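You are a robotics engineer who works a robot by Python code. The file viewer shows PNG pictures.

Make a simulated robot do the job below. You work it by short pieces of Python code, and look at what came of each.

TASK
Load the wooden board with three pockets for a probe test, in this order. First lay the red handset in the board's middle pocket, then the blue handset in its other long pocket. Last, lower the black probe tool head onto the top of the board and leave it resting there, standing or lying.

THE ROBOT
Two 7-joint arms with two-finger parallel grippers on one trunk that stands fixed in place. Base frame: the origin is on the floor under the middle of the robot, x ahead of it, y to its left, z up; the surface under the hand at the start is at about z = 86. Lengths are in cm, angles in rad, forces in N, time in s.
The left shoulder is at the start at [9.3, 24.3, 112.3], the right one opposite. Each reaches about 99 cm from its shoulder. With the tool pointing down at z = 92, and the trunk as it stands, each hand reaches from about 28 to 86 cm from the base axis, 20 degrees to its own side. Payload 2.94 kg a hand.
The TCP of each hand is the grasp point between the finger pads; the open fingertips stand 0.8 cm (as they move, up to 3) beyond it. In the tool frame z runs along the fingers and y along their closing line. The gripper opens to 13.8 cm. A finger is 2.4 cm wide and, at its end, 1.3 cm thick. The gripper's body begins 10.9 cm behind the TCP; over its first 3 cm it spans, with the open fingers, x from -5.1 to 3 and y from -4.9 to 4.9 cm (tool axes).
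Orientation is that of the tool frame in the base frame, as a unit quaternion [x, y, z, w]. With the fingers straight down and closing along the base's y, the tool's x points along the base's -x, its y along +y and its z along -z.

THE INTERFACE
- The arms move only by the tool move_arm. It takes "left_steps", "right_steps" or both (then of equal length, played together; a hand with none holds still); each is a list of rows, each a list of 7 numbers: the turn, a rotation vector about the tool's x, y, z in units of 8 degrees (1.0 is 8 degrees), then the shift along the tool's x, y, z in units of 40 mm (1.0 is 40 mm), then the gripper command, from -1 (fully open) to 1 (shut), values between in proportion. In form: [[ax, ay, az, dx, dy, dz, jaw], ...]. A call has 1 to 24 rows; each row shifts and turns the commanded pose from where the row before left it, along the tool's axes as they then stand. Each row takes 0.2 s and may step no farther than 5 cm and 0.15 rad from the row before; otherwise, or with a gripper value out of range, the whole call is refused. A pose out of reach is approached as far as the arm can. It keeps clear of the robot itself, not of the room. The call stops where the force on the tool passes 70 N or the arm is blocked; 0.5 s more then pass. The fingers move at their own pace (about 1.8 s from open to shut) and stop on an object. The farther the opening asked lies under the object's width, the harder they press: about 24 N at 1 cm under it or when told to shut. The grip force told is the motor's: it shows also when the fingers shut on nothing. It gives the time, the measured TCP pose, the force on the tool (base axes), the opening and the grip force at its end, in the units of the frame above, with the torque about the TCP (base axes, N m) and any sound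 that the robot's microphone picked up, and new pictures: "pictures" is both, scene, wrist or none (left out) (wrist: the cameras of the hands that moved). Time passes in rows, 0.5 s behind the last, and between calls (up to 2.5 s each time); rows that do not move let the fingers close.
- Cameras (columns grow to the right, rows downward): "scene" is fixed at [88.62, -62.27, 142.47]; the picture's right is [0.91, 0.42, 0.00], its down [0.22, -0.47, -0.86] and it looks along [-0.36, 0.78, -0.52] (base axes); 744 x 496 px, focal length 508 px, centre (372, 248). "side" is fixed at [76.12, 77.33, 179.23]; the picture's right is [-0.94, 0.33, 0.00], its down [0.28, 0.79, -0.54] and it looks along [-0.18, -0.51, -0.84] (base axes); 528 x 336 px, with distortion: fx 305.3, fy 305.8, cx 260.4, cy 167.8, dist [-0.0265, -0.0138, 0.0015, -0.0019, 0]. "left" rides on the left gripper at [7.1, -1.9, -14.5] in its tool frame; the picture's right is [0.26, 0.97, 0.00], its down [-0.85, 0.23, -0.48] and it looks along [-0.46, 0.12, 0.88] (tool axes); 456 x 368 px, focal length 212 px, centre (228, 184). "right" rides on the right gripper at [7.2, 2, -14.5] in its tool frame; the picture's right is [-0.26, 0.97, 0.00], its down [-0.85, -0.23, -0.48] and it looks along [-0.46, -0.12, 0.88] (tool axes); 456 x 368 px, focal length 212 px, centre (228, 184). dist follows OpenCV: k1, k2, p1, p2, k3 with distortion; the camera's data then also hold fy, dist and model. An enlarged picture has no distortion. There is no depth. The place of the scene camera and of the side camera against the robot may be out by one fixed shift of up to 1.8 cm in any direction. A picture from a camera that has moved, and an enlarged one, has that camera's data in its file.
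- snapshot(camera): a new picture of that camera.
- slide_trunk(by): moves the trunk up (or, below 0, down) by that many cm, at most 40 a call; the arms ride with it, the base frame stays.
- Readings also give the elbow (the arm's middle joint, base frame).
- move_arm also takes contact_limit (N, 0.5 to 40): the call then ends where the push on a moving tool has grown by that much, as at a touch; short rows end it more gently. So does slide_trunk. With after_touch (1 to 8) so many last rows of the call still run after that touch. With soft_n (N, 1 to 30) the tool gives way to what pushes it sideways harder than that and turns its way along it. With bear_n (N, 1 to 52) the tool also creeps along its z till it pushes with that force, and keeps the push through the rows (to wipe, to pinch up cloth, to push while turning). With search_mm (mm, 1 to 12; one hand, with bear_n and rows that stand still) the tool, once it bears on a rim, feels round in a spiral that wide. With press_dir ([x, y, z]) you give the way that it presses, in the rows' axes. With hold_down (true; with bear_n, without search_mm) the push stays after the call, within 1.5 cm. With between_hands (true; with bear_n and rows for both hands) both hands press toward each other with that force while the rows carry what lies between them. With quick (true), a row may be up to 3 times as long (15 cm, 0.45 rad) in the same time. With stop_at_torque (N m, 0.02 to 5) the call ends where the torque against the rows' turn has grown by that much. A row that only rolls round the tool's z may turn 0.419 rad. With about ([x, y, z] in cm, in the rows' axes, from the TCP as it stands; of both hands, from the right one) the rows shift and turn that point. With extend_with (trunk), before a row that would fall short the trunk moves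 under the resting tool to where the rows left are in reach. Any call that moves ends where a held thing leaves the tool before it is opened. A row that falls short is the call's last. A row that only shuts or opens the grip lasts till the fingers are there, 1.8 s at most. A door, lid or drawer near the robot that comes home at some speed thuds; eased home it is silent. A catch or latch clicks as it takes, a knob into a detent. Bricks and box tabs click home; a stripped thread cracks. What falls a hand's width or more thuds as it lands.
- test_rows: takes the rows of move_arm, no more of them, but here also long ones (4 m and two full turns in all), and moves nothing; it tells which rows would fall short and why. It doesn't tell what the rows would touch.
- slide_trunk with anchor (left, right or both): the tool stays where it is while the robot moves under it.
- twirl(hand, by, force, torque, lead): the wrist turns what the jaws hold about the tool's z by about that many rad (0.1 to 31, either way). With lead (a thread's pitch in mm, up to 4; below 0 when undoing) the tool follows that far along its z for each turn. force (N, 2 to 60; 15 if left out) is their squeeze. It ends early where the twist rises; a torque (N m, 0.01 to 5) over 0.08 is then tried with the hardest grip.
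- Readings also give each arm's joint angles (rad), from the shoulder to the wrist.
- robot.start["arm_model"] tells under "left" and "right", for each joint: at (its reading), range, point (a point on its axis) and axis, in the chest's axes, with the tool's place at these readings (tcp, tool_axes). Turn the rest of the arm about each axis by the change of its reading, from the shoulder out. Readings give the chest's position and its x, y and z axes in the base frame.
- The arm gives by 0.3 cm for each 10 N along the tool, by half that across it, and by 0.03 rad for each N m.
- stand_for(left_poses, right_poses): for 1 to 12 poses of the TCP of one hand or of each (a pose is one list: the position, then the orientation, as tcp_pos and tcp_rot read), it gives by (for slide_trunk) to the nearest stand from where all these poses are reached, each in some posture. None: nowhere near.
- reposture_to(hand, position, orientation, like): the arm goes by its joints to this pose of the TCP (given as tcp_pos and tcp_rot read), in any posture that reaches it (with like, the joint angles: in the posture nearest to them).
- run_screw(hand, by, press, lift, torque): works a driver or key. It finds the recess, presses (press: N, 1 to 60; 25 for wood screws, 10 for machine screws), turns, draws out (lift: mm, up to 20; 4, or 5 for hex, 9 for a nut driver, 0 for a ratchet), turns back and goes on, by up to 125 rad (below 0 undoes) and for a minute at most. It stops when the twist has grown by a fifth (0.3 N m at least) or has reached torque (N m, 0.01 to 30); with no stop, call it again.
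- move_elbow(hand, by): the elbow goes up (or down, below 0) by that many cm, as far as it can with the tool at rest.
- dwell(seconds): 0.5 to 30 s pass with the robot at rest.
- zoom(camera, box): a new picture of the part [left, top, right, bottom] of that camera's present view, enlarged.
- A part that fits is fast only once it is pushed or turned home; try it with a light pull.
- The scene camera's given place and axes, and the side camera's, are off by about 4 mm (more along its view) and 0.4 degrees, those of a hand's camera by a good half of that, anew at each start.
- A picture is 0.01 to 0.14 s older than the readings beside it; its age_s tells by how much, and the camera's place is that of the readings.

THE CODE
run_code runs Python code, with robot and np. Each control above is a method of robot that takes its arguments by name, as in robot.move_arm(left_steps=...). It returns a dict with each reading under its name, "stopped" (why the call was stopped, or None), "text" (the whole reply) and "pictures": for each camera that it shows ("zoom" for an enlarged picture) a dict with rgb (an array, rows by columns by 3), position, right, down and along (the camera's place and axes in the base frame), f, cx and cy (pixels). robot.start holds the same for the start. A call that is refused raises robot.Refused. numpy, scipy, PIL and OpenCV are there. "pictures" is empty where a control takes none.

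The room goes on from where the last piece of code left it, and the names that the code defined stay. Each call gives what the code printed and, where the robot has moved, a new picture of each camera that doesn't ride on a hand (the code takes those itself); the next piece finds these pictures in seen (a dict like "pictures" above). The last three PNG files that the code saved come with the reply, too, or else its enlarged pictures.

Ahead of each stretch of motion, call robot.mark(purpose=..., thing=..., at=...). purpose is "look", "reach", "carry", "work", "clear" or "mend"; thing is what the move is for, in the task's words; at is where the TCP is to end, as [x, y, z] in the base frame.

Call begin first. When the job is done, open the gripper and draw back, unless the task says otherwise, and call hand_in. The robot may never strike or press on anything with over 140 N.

Request:
begin()

```text
The code runs in /workdir/runs/start0.
time: 0.0
left_tcp_pos: [40.25, 31.42, 111.75]
left_tcp_rot: [0.0, 1.0, 0.0, -0.001]
left_ft_force: [-0.2, -1.0, 0.5]
left_moment: [-0.01, 0.05, -0.02]
left_opening: 13.79
left_finger_force: 0.0
left_joint angles: [1.443, 1.566, -0.635, 1.962, -1.121, 2.011, -2.244]
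left_elbow: [23.84, 57.6, 121.26]
right_tcp_pos: [69.17, -14.32, 113.09]
right_tcp_rot: [0.0, 1.0, 0.0, -0.001]
right_ft_force: [-1.5, -0.6, -0.6]
right_moment: [-0.01, 0.01, -0.05]
right_opening: 13.82
right_finger_force: 0.1
right_joint angles: [1.861, 0.773, -0.976, 1.276, 1.724, -2.011, 0.977]
right_elbow: [43.64, -34.67, 124.02]
trunk travel left (down, up): [-28.1, 45.3]
chest position: [4.87, -0.05, 111.01]
chest axes: [[0.9905, -0.0002, -0.1376], [0.0002, 1.0, -0.0002], [0.1376, 0.0002, 0.9905]]
at 0 s; pictures: scene, side
```

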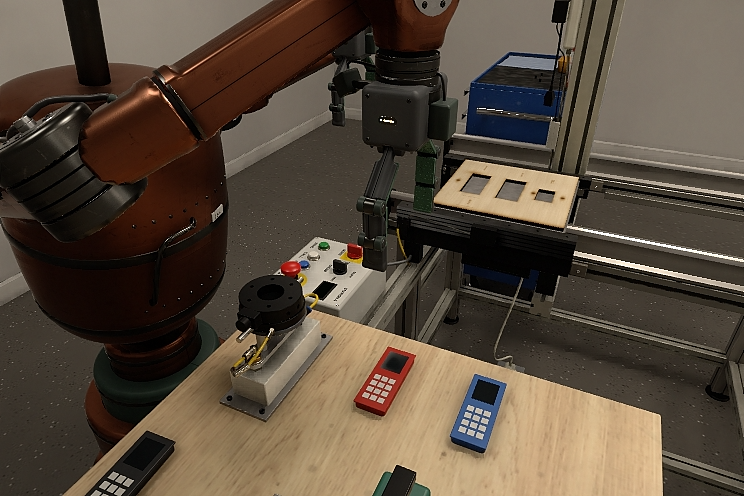

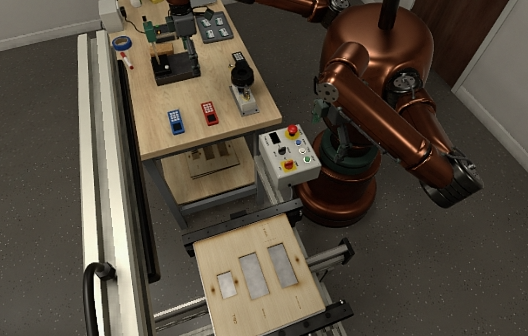

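```python
from PIL import Image
import json
print(robot.start.keys())
for k,v in robot.start.items():
    if k not in('pictures',): print(k, v)
for k,p in robot.start['pictures'].items():
    print(k,{a:b for a,b in p.items() if a!='rgb'})
z1=robot.zoom(camera='scene',box=[200,255,380,435])
z2=robot.zoom(camera='scene',box=[340,330,520,470])
z3=robot.zoom(camera='scene',box=[420,140,600,260])
print(z1['text'])
print({a:(b if a!='rgb' else b.shape) for a,b in z1['pictures']['zoom'].items()})
```

```text
dict_keys(['stopped', 'text', 'time', 'left_tcp_pos', 'left_tcp_rot', 'left_ft_force', 'left_moment', 'left_opening', 'left_finger_force', 'left_joint angles', 'left_elbow', 'right_tcp_pos', 'right_tcp_rot', 'right_ft_force', 'right_moment', 'right_opening', 'right_finger_force', 'right_joint angles', 'right_elbow', 'trunk travel left (down, up)', 'chest position', 'chest axes', 'pictures', 'arm_model'])
stopped None
text time: 0.0
left_tcp_pos: [40.25, 31.42, 111.75]
left_tcp_rot: [0.0, 1.0, 0.0, -0.001]
left_ft_force: [-0.2, -1.0, 0.5]
left_moment: [-0.01, 0.05, -0.02]
left_opening: 13.79
left_finger_force: 0.0
left_joint angles: [1.443, 1.566, -0.635, 1.962, -1.121, 2.011, -2.244]
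left_elbow: [23.84, 57.6, 121.26]
right_tcp_pos: [69.17, -14.32, 113.09]
right_tcp_rot: [0.0, 1.0, 0.0, -0.001]
right_ft_force: [-1.5, -0.6, -0.6]
right_moment: [-0.01, 0.01, -0.05]
right_opening: 13.82
right_finger_force: 0.1
right_joint angles: [1.861, 0.773, -0.976, 1.276, 1.724, -2.011, 0.977]
right_elbow: [43.64, -34.67, 124.02]
trunk travel left (down, up): [-28.1, 45.3]
chest position: [4.87, -0.05, 111.01]
chest axes: [[0.9905, -0.0002, -0.1376], [0.0002, 1.0, -0.0002], [0.1376, 0.0002, 0.9905]]
time 0.0
left_tcp_pos [40.25, 31.42, 111.75]
left_tcp_rot [0.0, 1.0, 0.0, -0.001]
left_ft_force [-0.2, -1.0, 0.5]
left_moment [-0.01, 0.05, -0.02]
left_opening 13.79
left_finger_force 0.0
left_joint angles [1.443, 1.566, -0.635, 1.962, -1.121, 2.011, -2.244]
left_elbow [23.84, 57.6, 121.26]
right_tcp_pos [69.17, -14.32, 113.09]
right_tcp_rot [0.0, 1.0, 0.0, -0.001]
right_ft_force [-1.5, -0.6, -0.6]
right_moment [-0.01, 0.01, -0.05]
right_opening 13.82
right_finger_force 0.1
right_joint angles [1.861, 0.773, -0.976, 1.276, 1.724, -2.011, 0.977]
right_elbow [43.64, -34.67, 124.02]
trunk travel left (down, up) [-28.1, 45.3]
chest position [4.87, -0.05, 111.01]
chest axes [[0.9905, -0.0002, -0.1376], [0.0002, 1.0, -0.0002], [0.1376, 0.0002, 0.9905]]
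arm_model {'left': {'at': [1.44286, 1.56573, -0.63582, 1.96192, -1.1205, 2.00992, -2.24432], 'range': [[-1.15192, 2.96706], [-0.40143, 2.56563], [-2.56563, 2.56563], [0.03491, 2.51327], [-2.86234, 2.86234], [-2.00713, 2.00713], [-3.00197, 3.00197]], 'point': [[1.96, 17.47, 0.01], [4.12, 24.3, 1.84], [7.47, 34.67, 4.59], [17.38, 57.62, 13.06], [24.59, 52.03, 20.07], [31.28, 31.32, 31.08], [32.04, 31.32, 25.64]], 'axis': [[0.0001, -0.9553, -0.2957], [0.1273, -0.2933, 0.9475], [-0.2978, -0.9225, -0.2455], [0.6856, -0.0277, -0.7275], [-0.5006, 0.7076, -0.4987], [0.7743, 0.6237, 0.1077], [-0.1376, -0.0001, 0.9905]], 'slides': [False, False, False, False, False, False, False], 'tcp': [34.82, 31.32, 5.63], 'tool_axes': [[-0.9905, 0.0001, -0.1376], [0.0001, 1.0, 0.0002], [0.1376, 0.0001, -0.9905]]}, 'right': {'at': [1.85982, 0.7737, -0.97634, 1.27514, 1.72439, -2.00992, 0.97791], 'range': [[-1.15192, 2.96706], [-0.40143, 2.56563], [-2.56563, 2.56563], [0.03491, 2.51327], [-2.86234, 2.86234], [-2.00713, 2.00713], [-3.00197, 3.00197]], 'point': [[1.96, -17.52, 0.01], [4.05, -24.08, 2.69], [13.63, -28.13, 6.93], [36.62, -34.76, 18.08], [43.91, -28.37, 24.28], [59.68, -14.39, 36.56], [60.44, -14.39, 31.12]], 'axis': [[-0.0001, -0.9554, 0.2953], [0.2854, -0.2831, -0.9157], [0.8528, -0.3609, 0.3774], [-0.4813, -0.2631, 0.8361], [0.4422, 0.7507, 0.4908], [0.8216, -0.5586, 0.1142], [0.1376, 0.0, -0.9905]], 'slides': [False, False, False, False, False, False, False], 'tcp': [63.22, -14.39, 11.11], 'tool_axes': [[-0.9905, -0.0002, -0.1376], [-0.0002, 1.0, 0.0], [0.1376, 0.0, -0.9905]]}}
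scene {'position': array([ 88.62, -62.27, 142.47]), 'right': array([0.9077, 0.4196, 0.    ]), 'down': array([ 0.2172, -0.4699, -0.8556]), 'along': array([-0.359 ,  0.7766, -0.5177]), 'f': 507.7, 'cx': 372.0, 'cy': 248.0, 'age_s': 0.113}
right {'position': array([ 62.1 , -12.34, 127.61]), 'right': array([ 2.626e-01,  9.649e-01, -4.000e-04]), 'down': array([ 0.8484, -0.2306,  0.4764]), 'along': array([ 0.4596, -0.1255, -0.8792]), 'f': 211.9, 'cx': 228.0, 'cy': 184.0, 'age_s': 0.034}
left {'position': array([ 33.21,  29.31, 126.37]), 'right': array([-2.621e-01,  9.651e-01,  7.000e-04]), 'down': array([0.849 , 0.2302, 0.4756]), 'along': array([ 0.4587,  0.1252, -0.8797]), 'f': 211.9, 'cx': 228.0, 'cy': 184.0, 'age_s': 0.041}
side {'position': array([ 76.12,  77.33, 179.23]), 'right': array([-0.9435,  0.3313,  0.    ]), 'down': array([ 0.2784,  0.793 , -0.5418]), 'along': array([-0.1795, -0.5113, -0.8405]), 'f': 305.3, 'cx': 260.4, 'cy': 167.8, 'fy': 305.8, 'dist': array([-0.0265, -0.0138,  0.0015, -0.0019,  0.    ]), 'model': 'radial', 'age_s': 0.113}
2.76 times; it has an f, cx and cy of its own
{'position': array([ 88.62, -62.27, 142.47]), 'right': array([0.9077, 0.4196, 0.    ]), 'down': array([ 0.2172, -0.4699, -0.8556]), 'along': array([-0.359 ,  0.7766, -0.5177]), 'f': 1399.0, 'cx': 598.0, 'cy': -19.3, 'age_s': 0.113, 'rgb': (496, 744, 3)}
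at 0 s; pictures: 002_zoom.png, 003_zoom.png, 004_zoom.png
```

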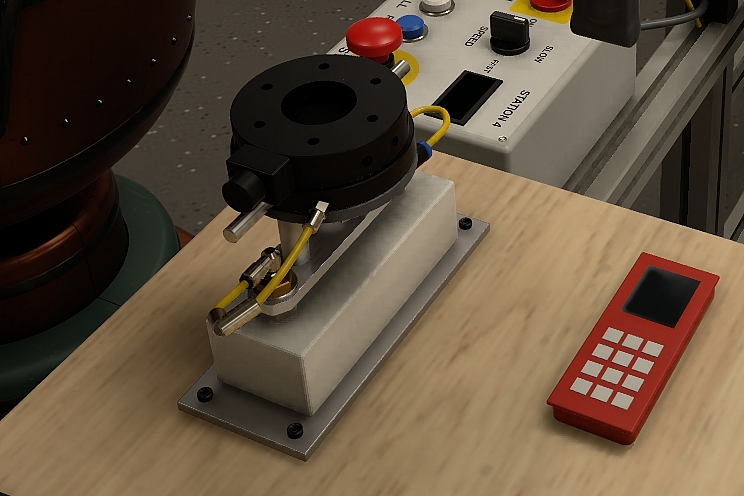

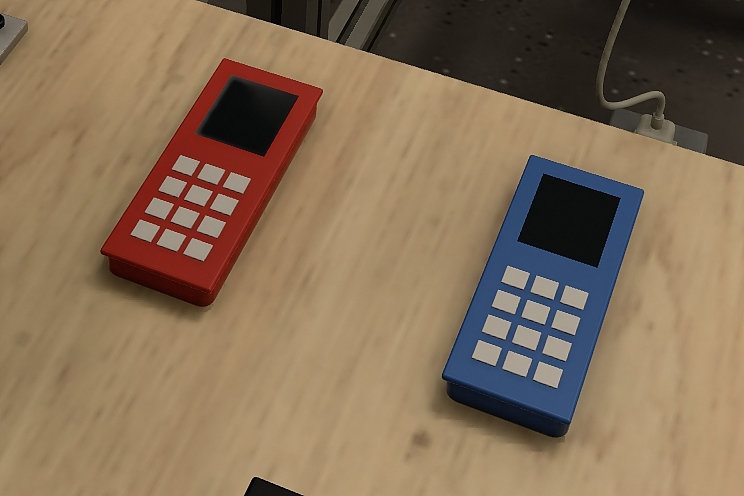

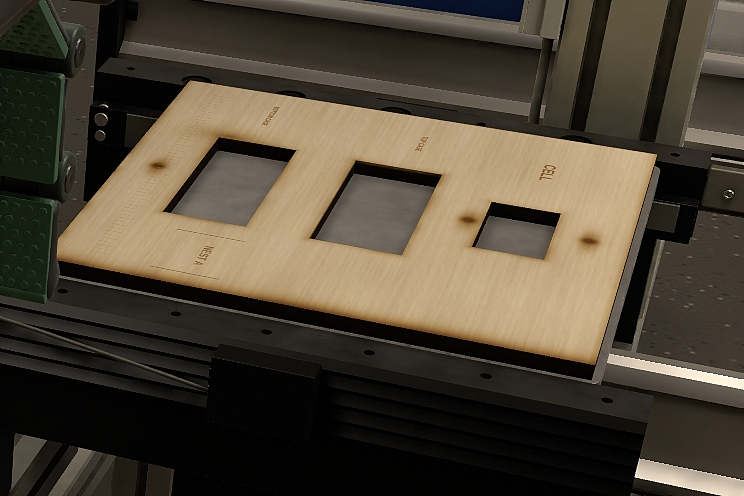

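```python
s1=robot.zoom(camera='side',box=[180,205,340,335])
s2=robot.zoom(camera='side',box=[150,45,280,145])
def save(p,name,scale=1):
    im=Image.fromarray(p['rgb'])
    if scale!=1: im=im.resize((int(im.width*scale),int(im.height*scale)),Image.LANCZOS)
    im.save(name)
save(s1['pictures']['zoom'],'a.png',2)
save(s2['pictures']['zoom'],'b.png',2)
r0=robot.snapshot(camera='right')['pictures']['right']; l0=robot.snapshot(camera='left')['pictures']['left']
im=np.concatenate([l0['rgb'],r0['rgb']],1)
Image.fromarray(im).resize((1824,736),Image.LANCZOS).save('c.png')
```

```text
at 0 s; pictures: a.png, b.png, c.png
```

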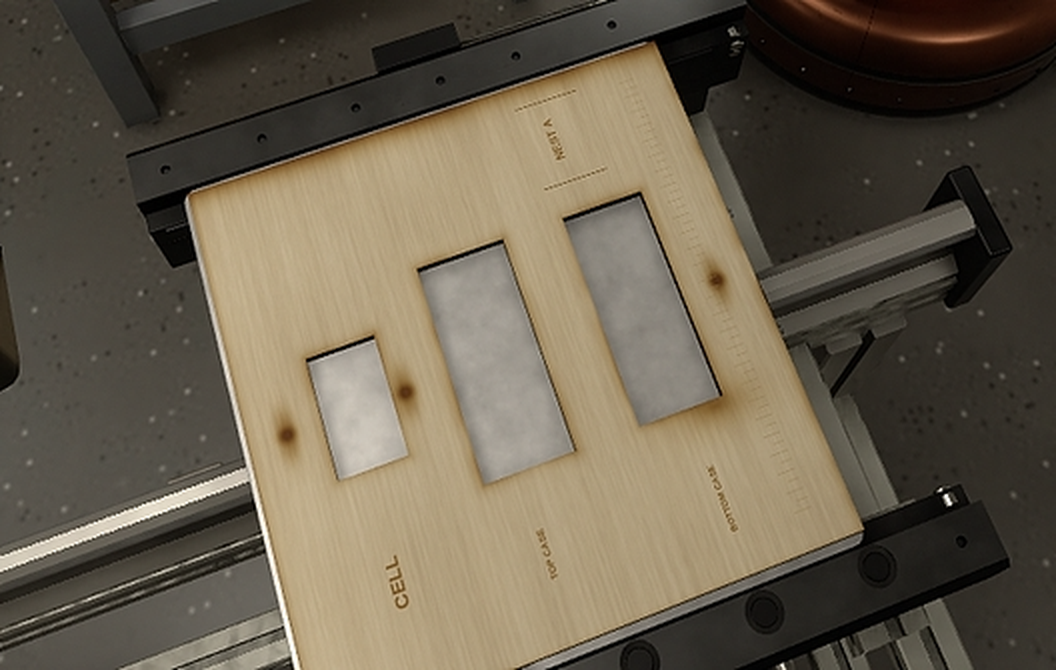

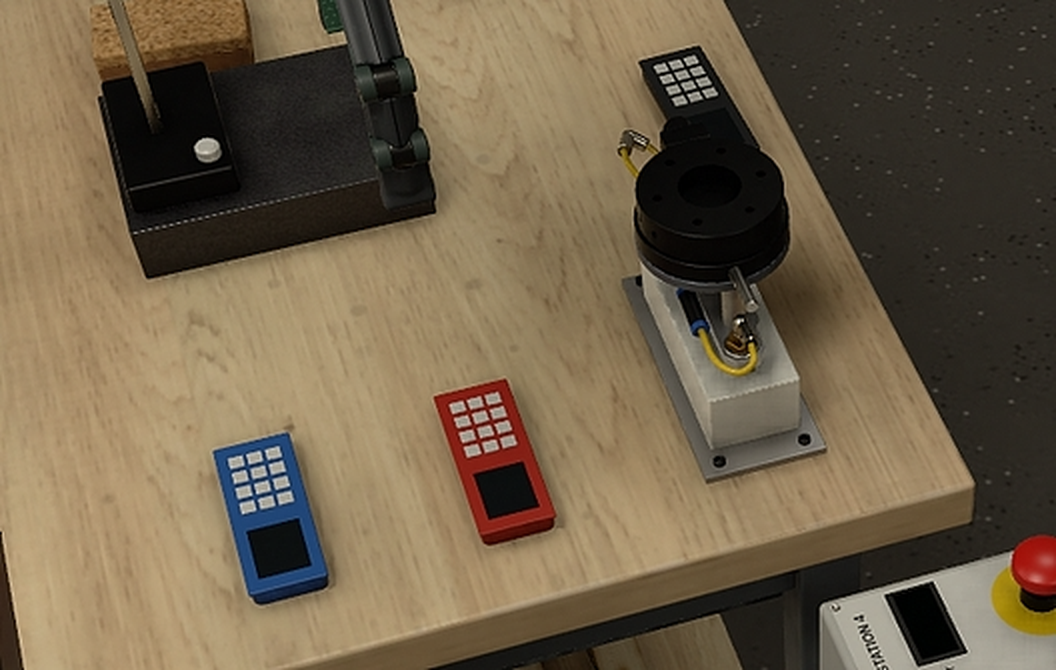

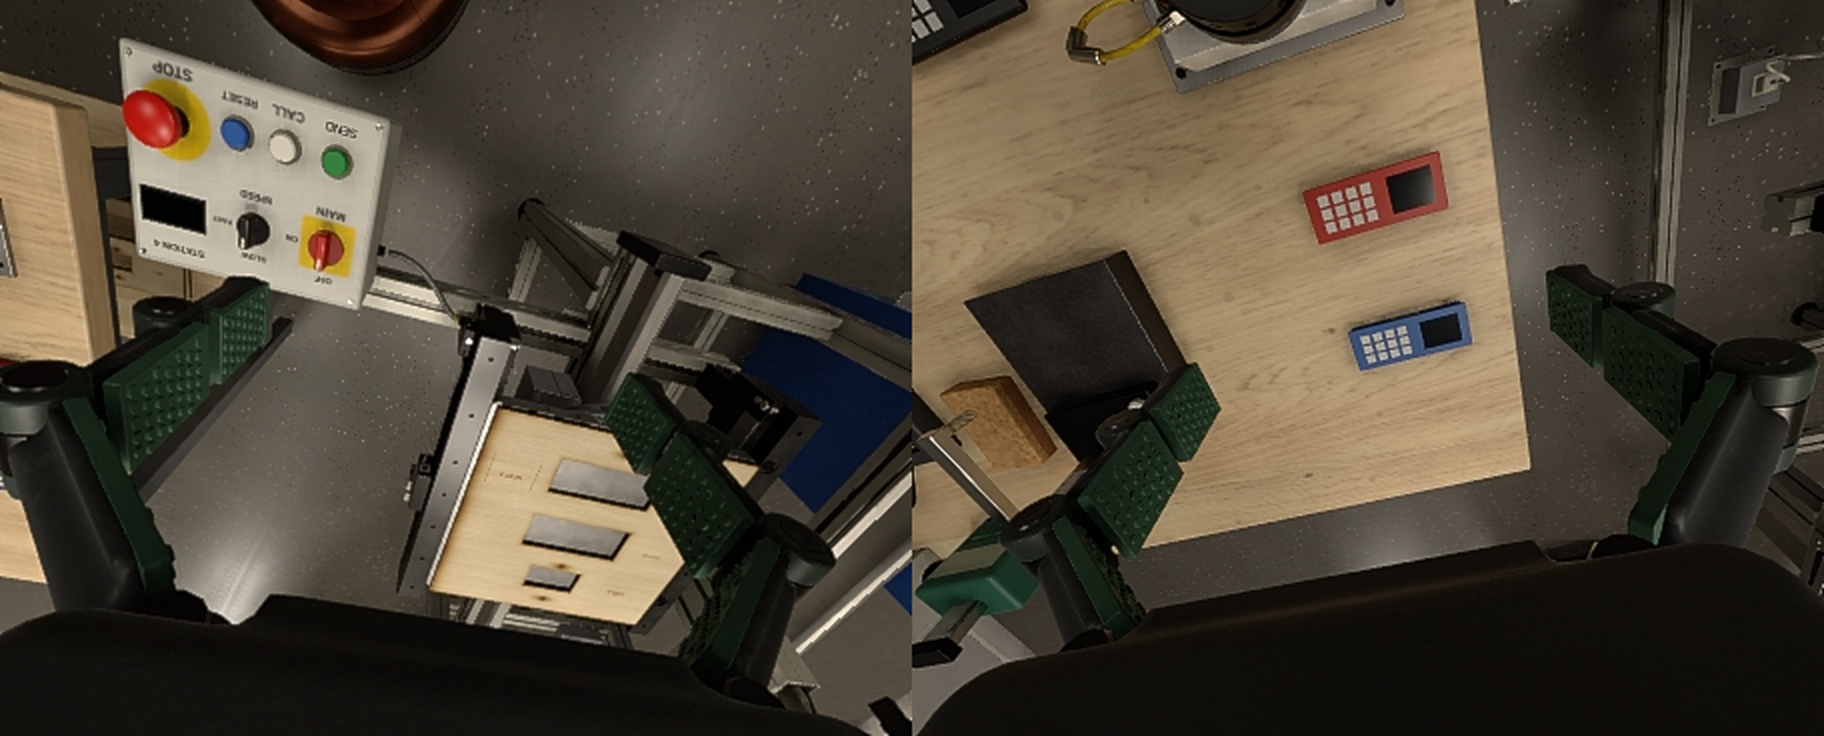

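```python
def Z(cam,box):
    return robot.zoom(camera=cam,box=box)['pictures']['zoom']
h1=Z('scene',[215,305,339,388])
h2=Z('side',[200,48,288,104])
h3=Z('right',[60,0,160,80])
save(h1,'a.png',2);save(h2,'b.png',2.5);save(h3,'c.png',2)
```

```text
at 0 s; pictures: a.png, b.png, c.png
```

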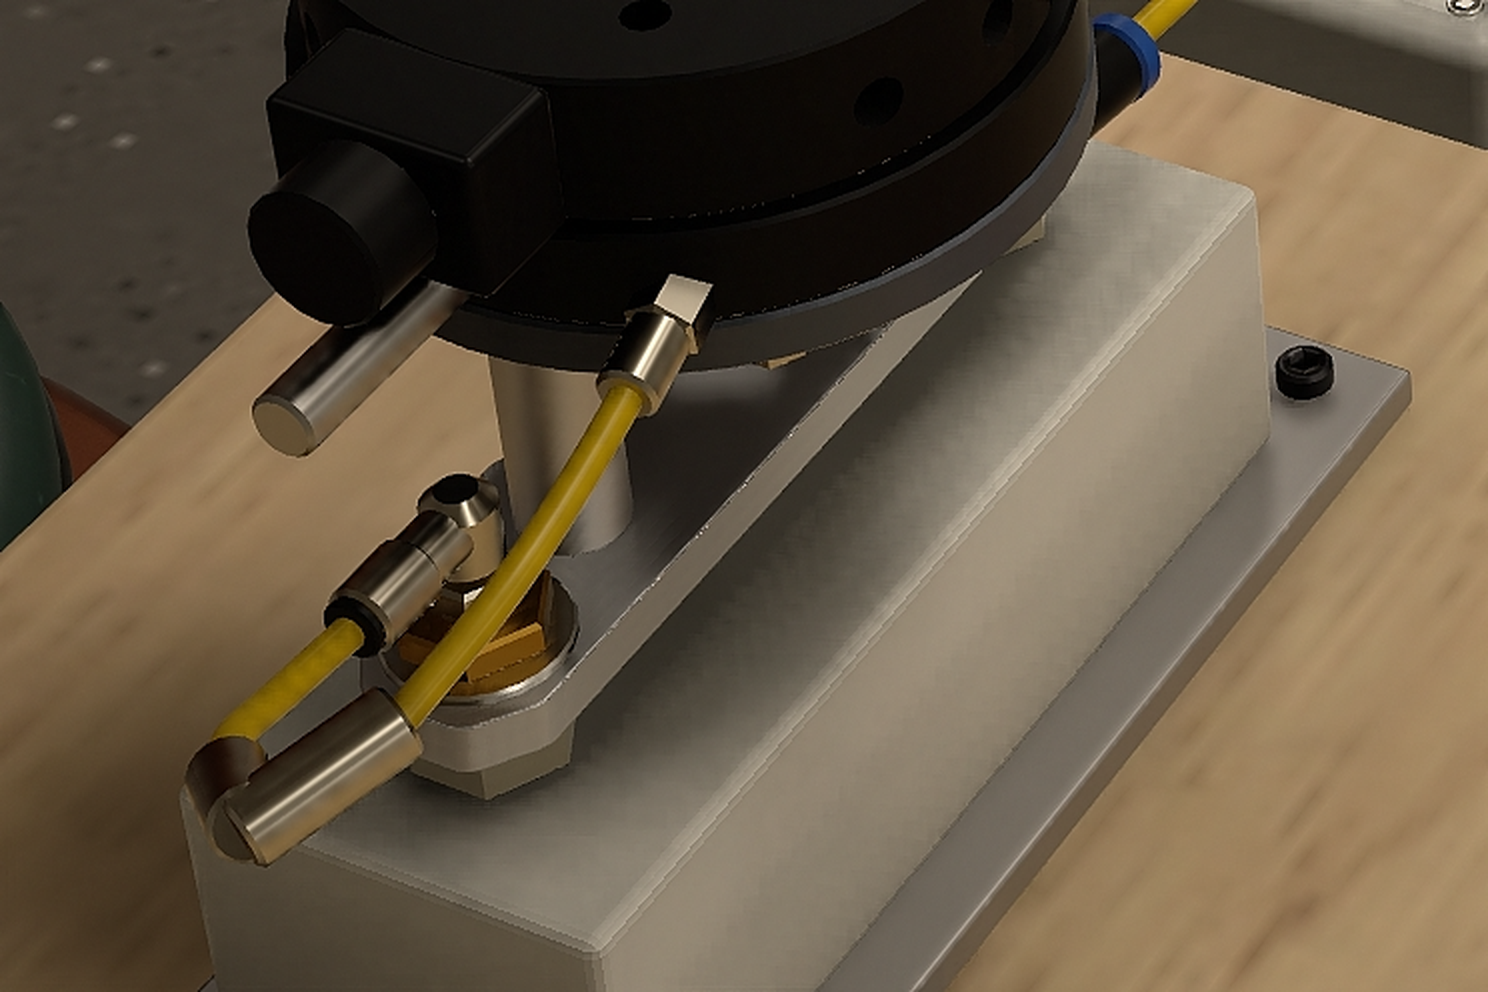

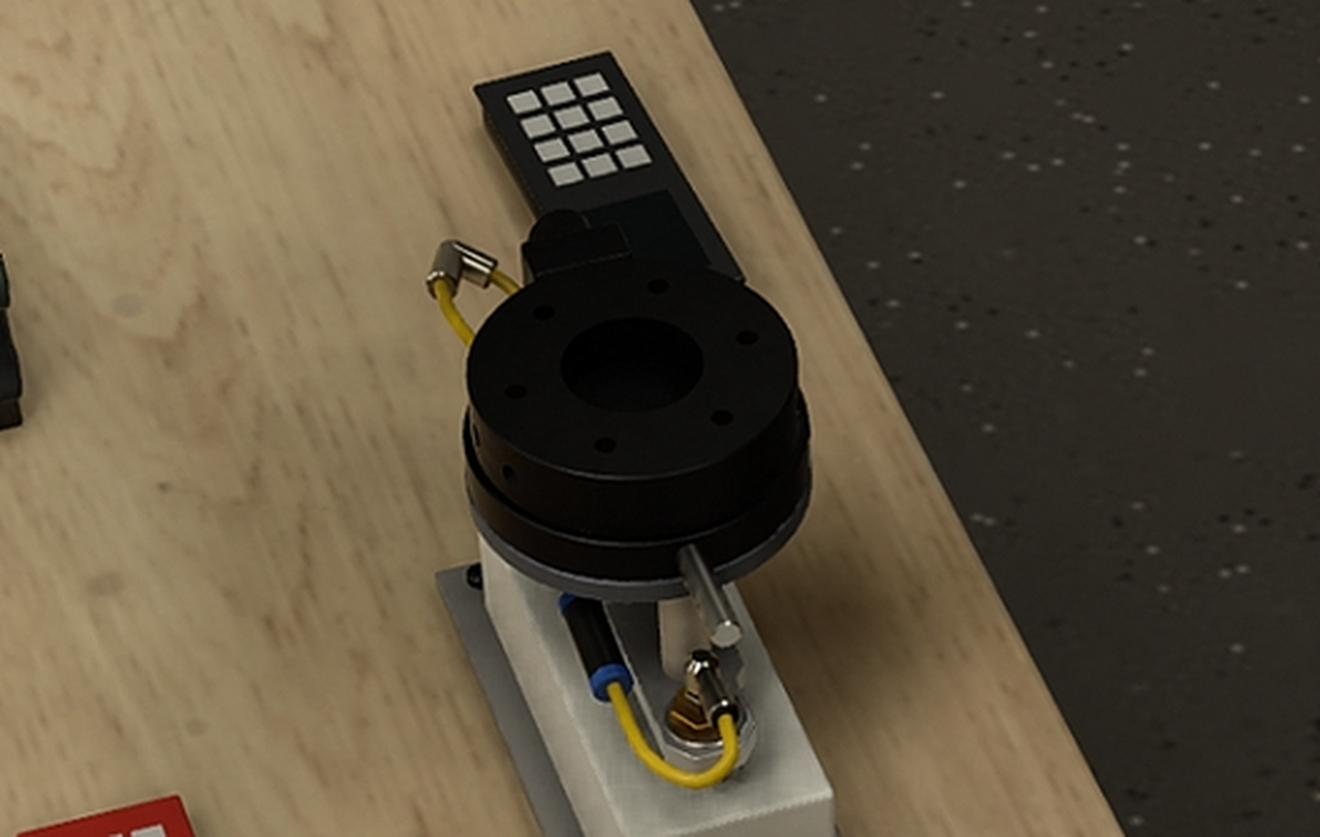

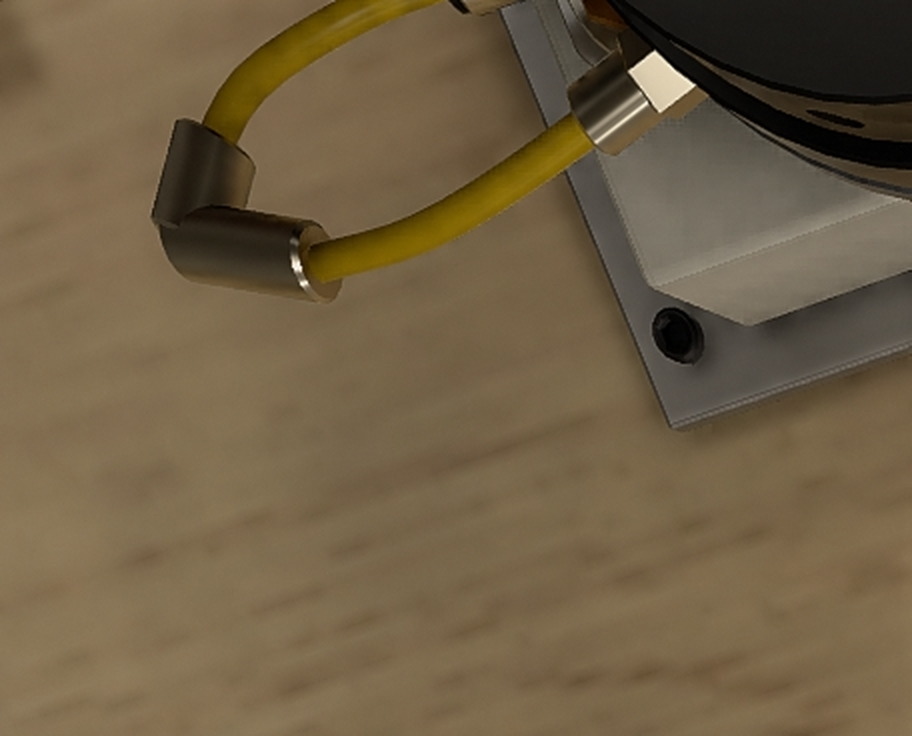

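```python
import cv2
from scipy.spatial.transform import Rotation as Rot
from scipy.optimize import least_squares
def ray(p,u,v):
    x=(u-p['cx'])/p['f']; y=(v-p['cy'])/p.get('fy',p['f'])
    if 'dist' in p:
        K=np.array([[p['f'],0,p['cx']],[0,p['fy'],p['cy']],[0,0,1]])
        x,y=cv2.undistortPoints(np.array([[[u,v]]],float),K,np.array(p['dist']))[0,0]
    d=np.array(p['along'])+x*np.array(p['right'])+y*np.array(p['down'])
    return np.array(p['position'],float),d/np.linalg.norm(d)
def proj(p,P):
    d=np.array(P,float)-p['position']
    z=d@p['along']
    return np.stack([p['cx']+p['f']*(d@p['right'])/z,p['cy']+p.get('fy',p['f'])*(d@p['down'])/z],-1)
def onz(p,u,v,z):
    o,d=ray(p,u,v); return o+d*(z-o[2])/d[2]
def tri(obs):
    A=np.zeros((3,3));b=np.zeros(3);rs=[]
    for p,u,v in obs:
        o,d=ray(p,u,v);M=np.eye(3)-np.outer(d,d);A+=M;b+=M@o;rs.append((o,M))
    X=np.linalg.solve(A,b)
    return X,[float(np.linalg.norm(M@(X-o))) for o,M in rs]
np.set_printoptions(precision=2,suppress=True)
rs_=Z('scene',[325,340,449,423]); rd_=Z('side',[155,88,243,144]); rr_=Z('right',[170,68,320,190])
save(rs_,'a.png',2);save(rd_,'b.png',2.5);save(rr_,'c.png',3)
```

```text
at 0 s; pictures: a.png, b.png, c.png
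```

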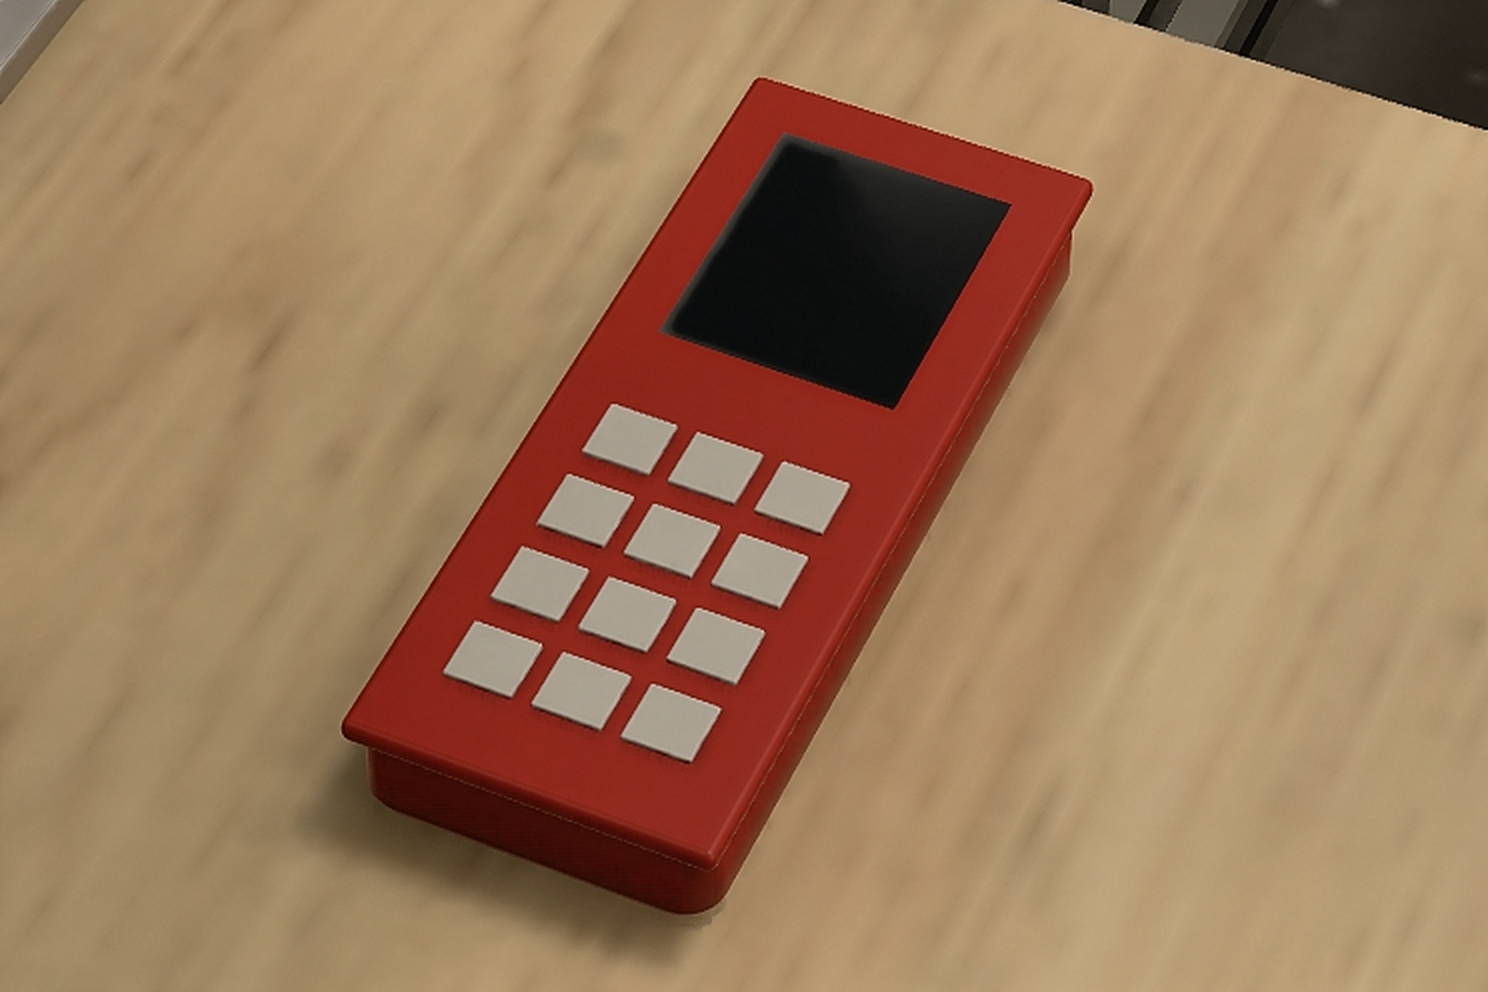

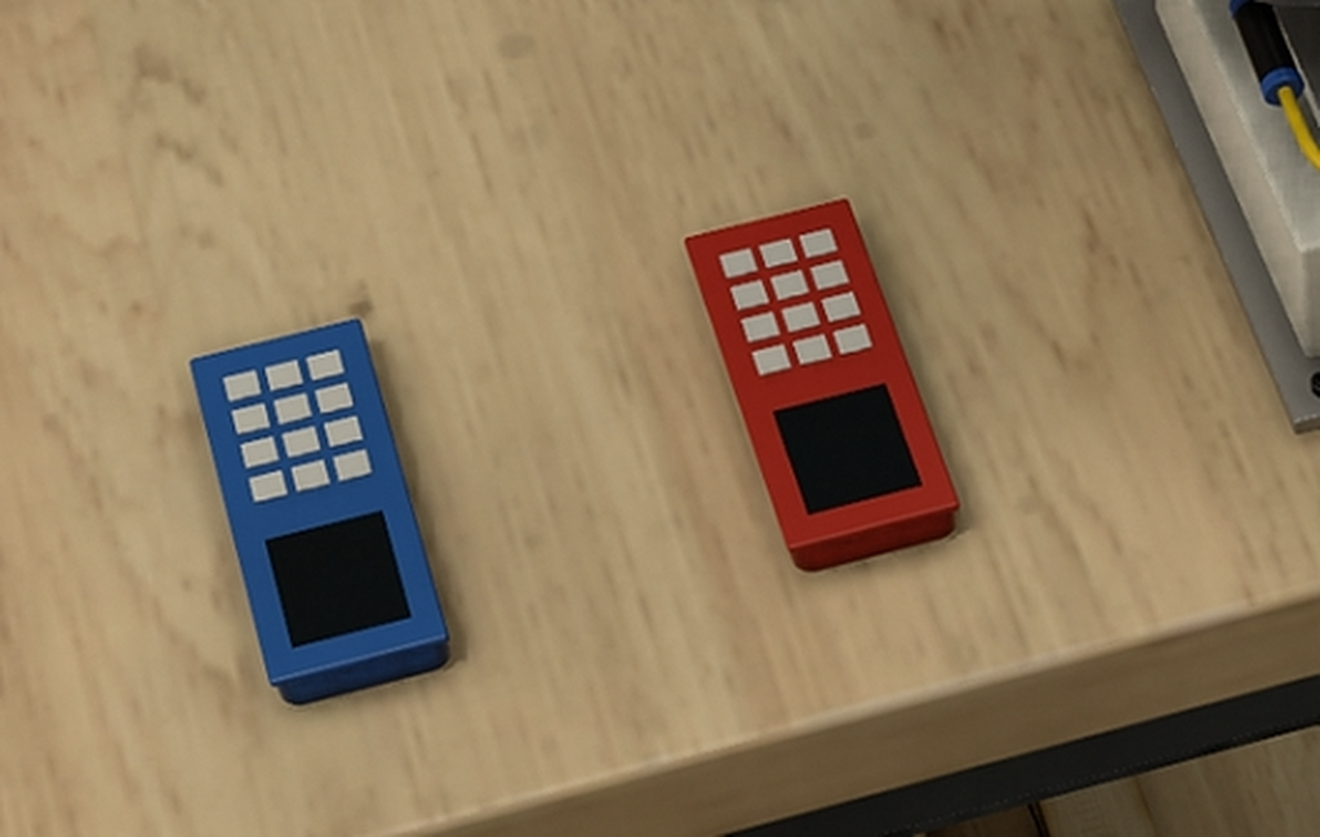

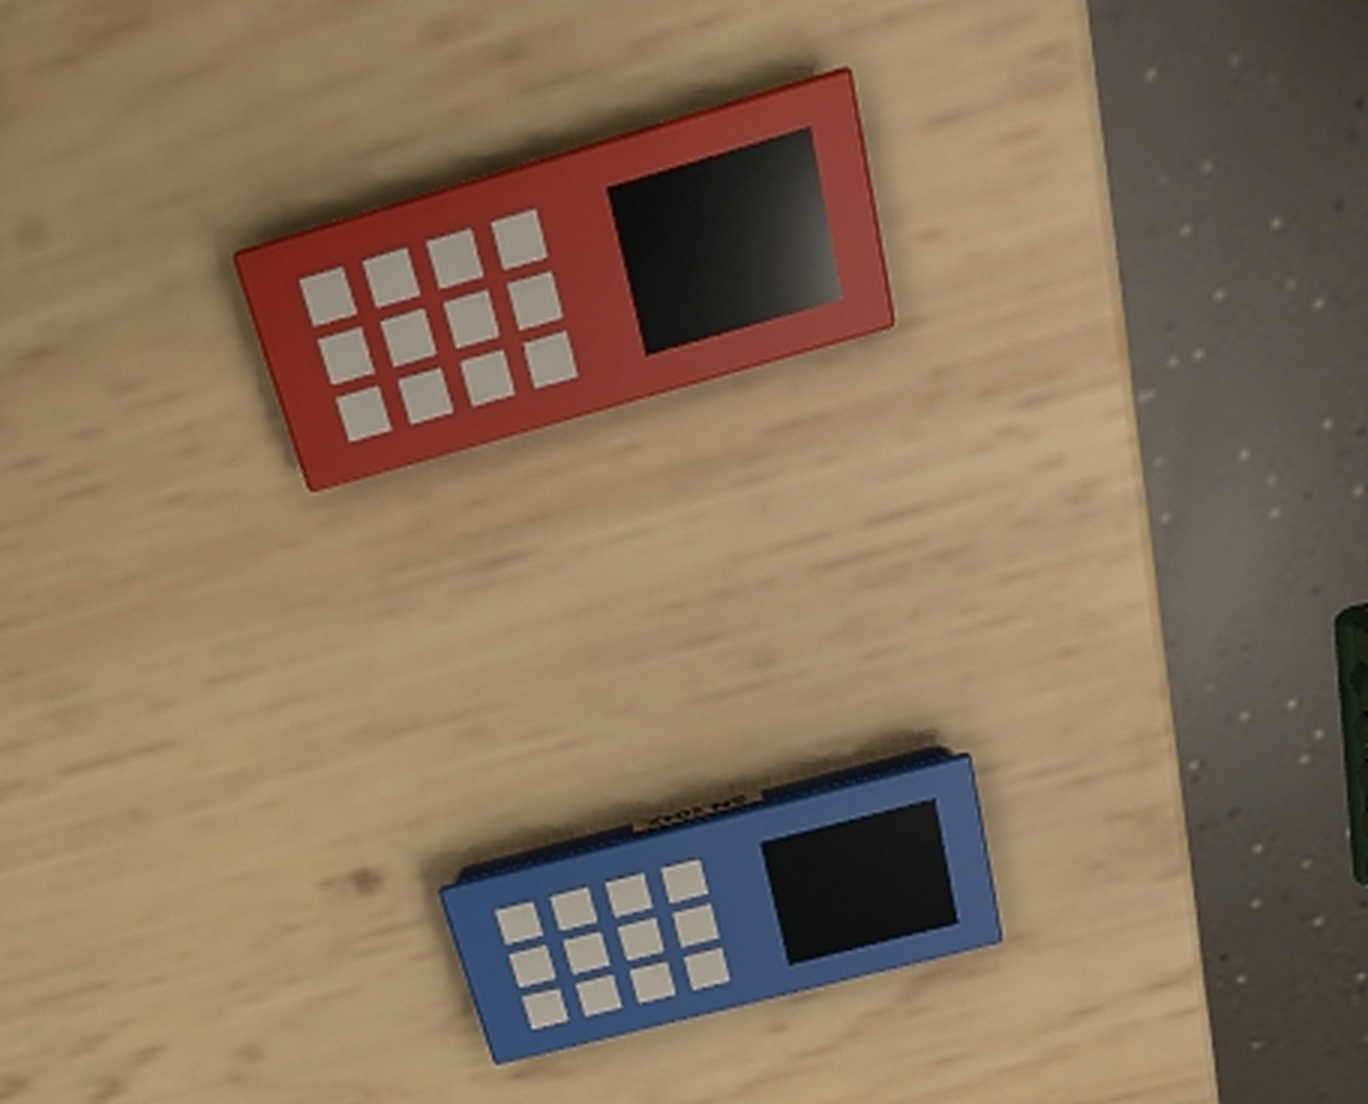

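```python
bs_=Z('scene',[418,371,542,454]); ps_=Z('scene',[445,150,569,233]); pd_=Z('side',[200,232,316,306])
save(bs_,'a.png',2);save(ps_,'b.png',2);save(pd_,'c.png',2.5)
```

```text
at 0 s; pictures: a.png, b.png, c.png
```

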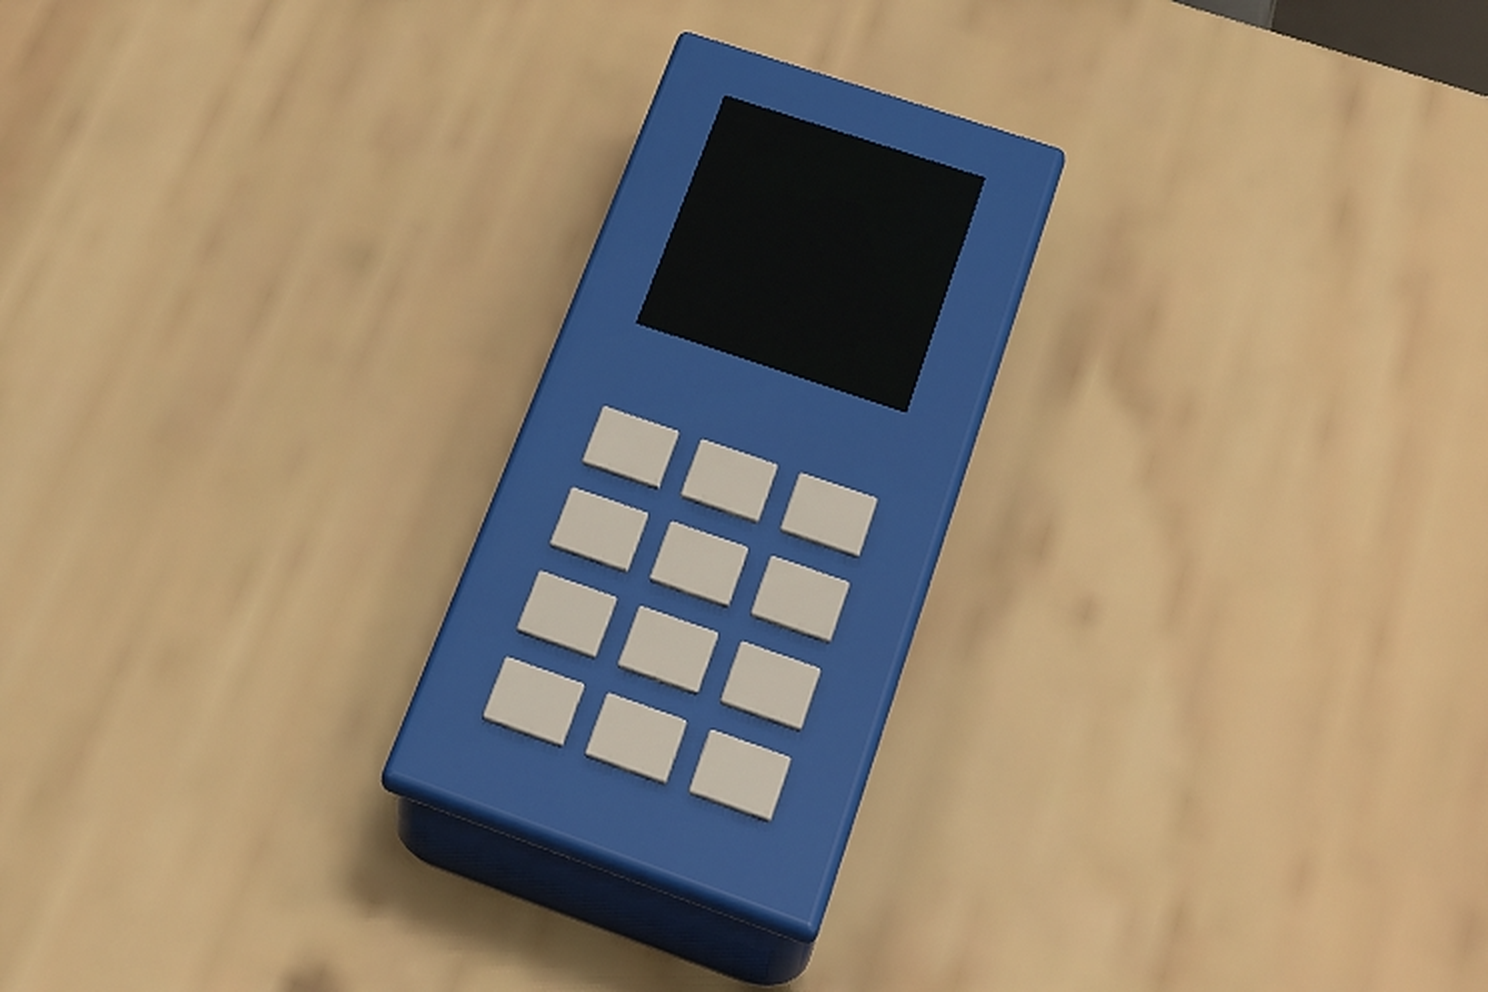

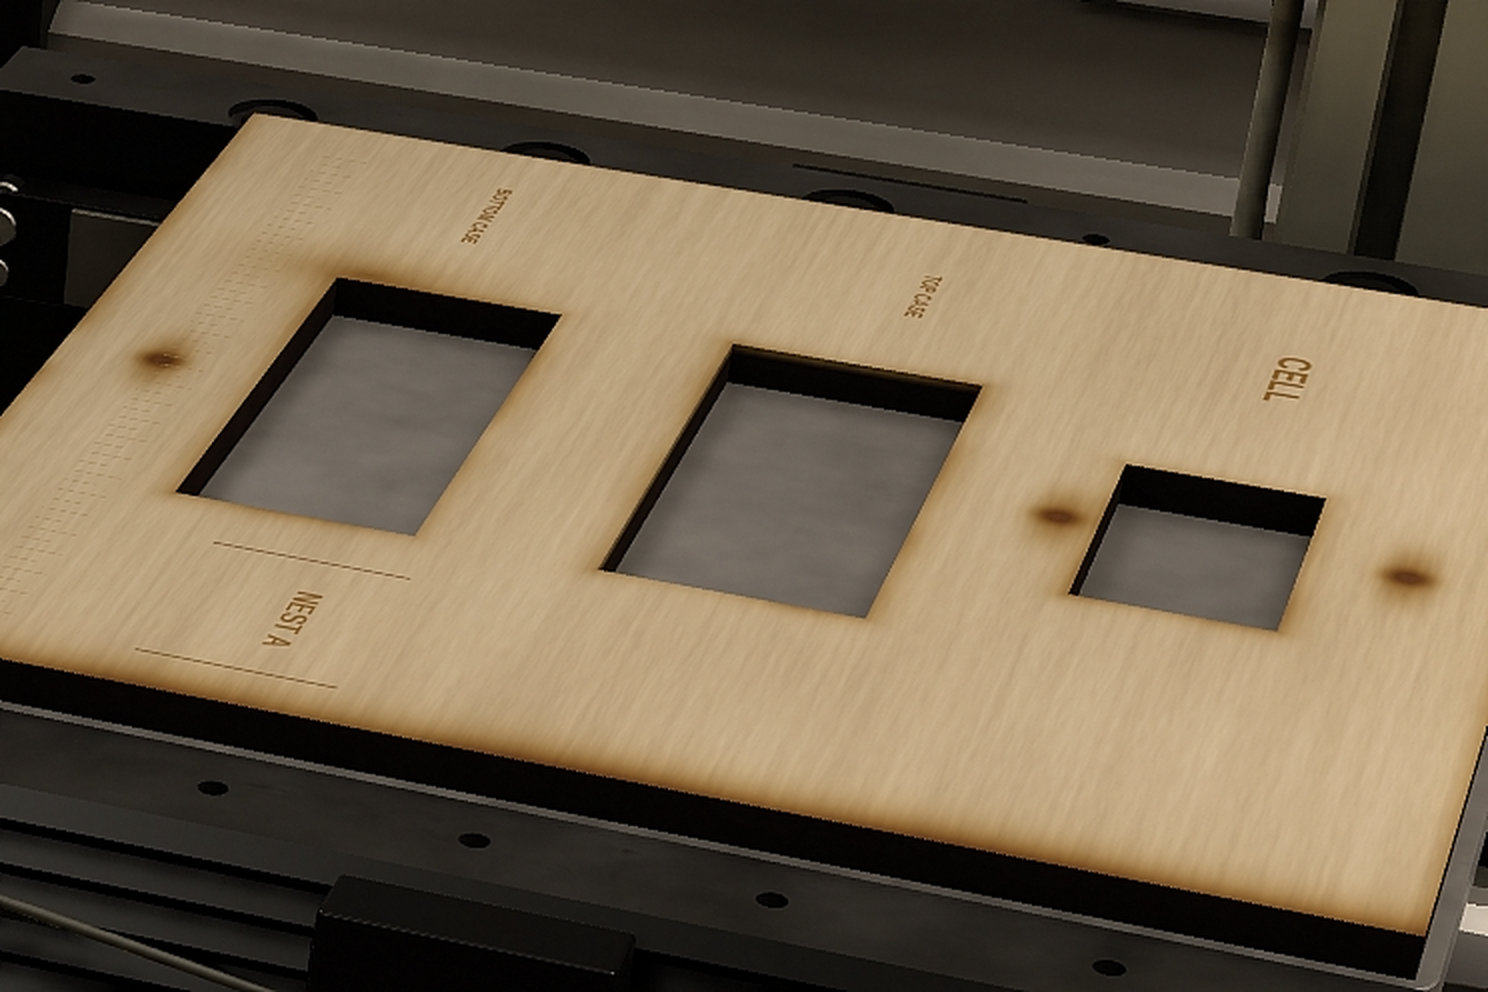

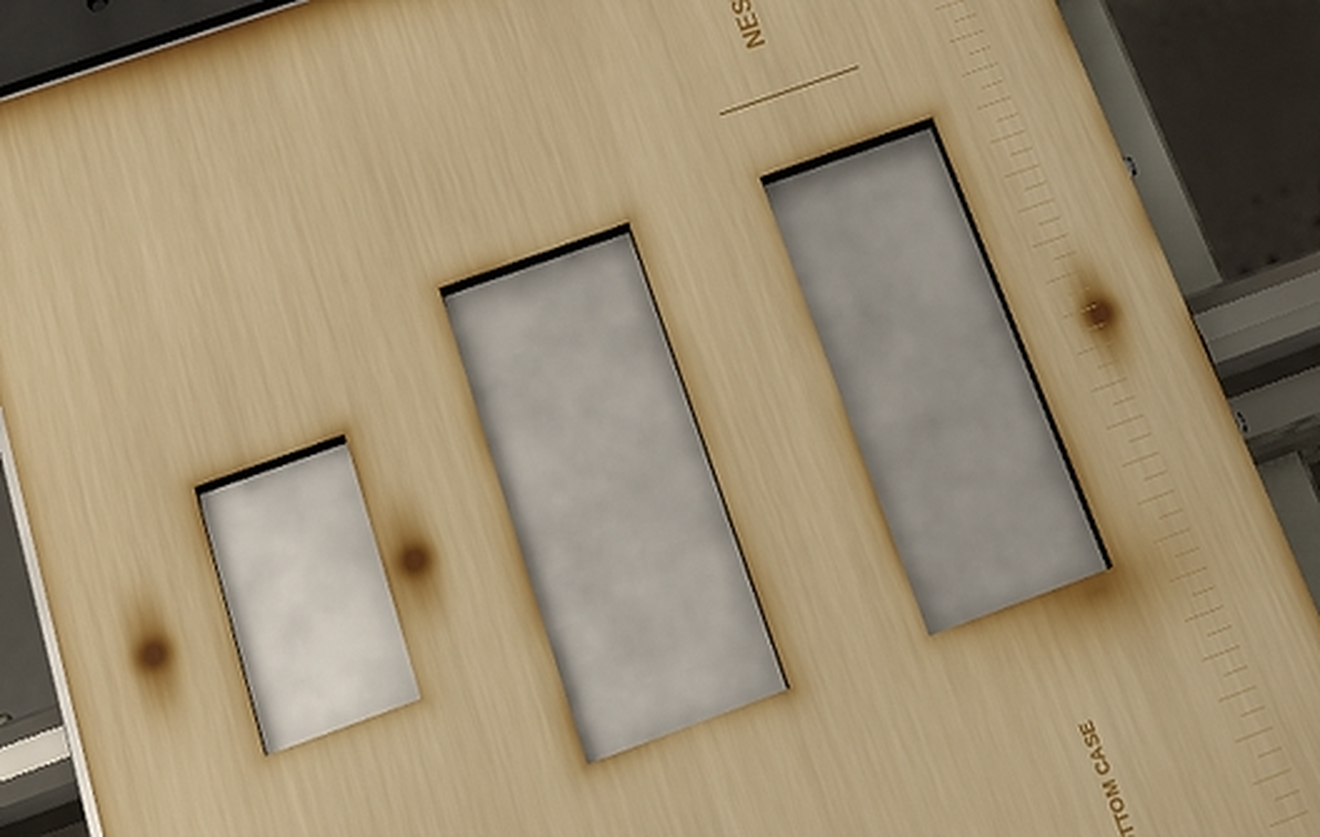

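```python
pl_=Z('left',[205,190,365,320]); cl_=Z('left',[45,10,225,160]); cd_=Z('side',[240,118,340,182]); cs_=Z('scene',[262,232,386,315])
save(pl_,'a.png',3);save(cl_,'b.png',3);save(cd_,'c.png',2.5)
```

```text
at 0 s; pictures: a.png, b.png, c.png
```

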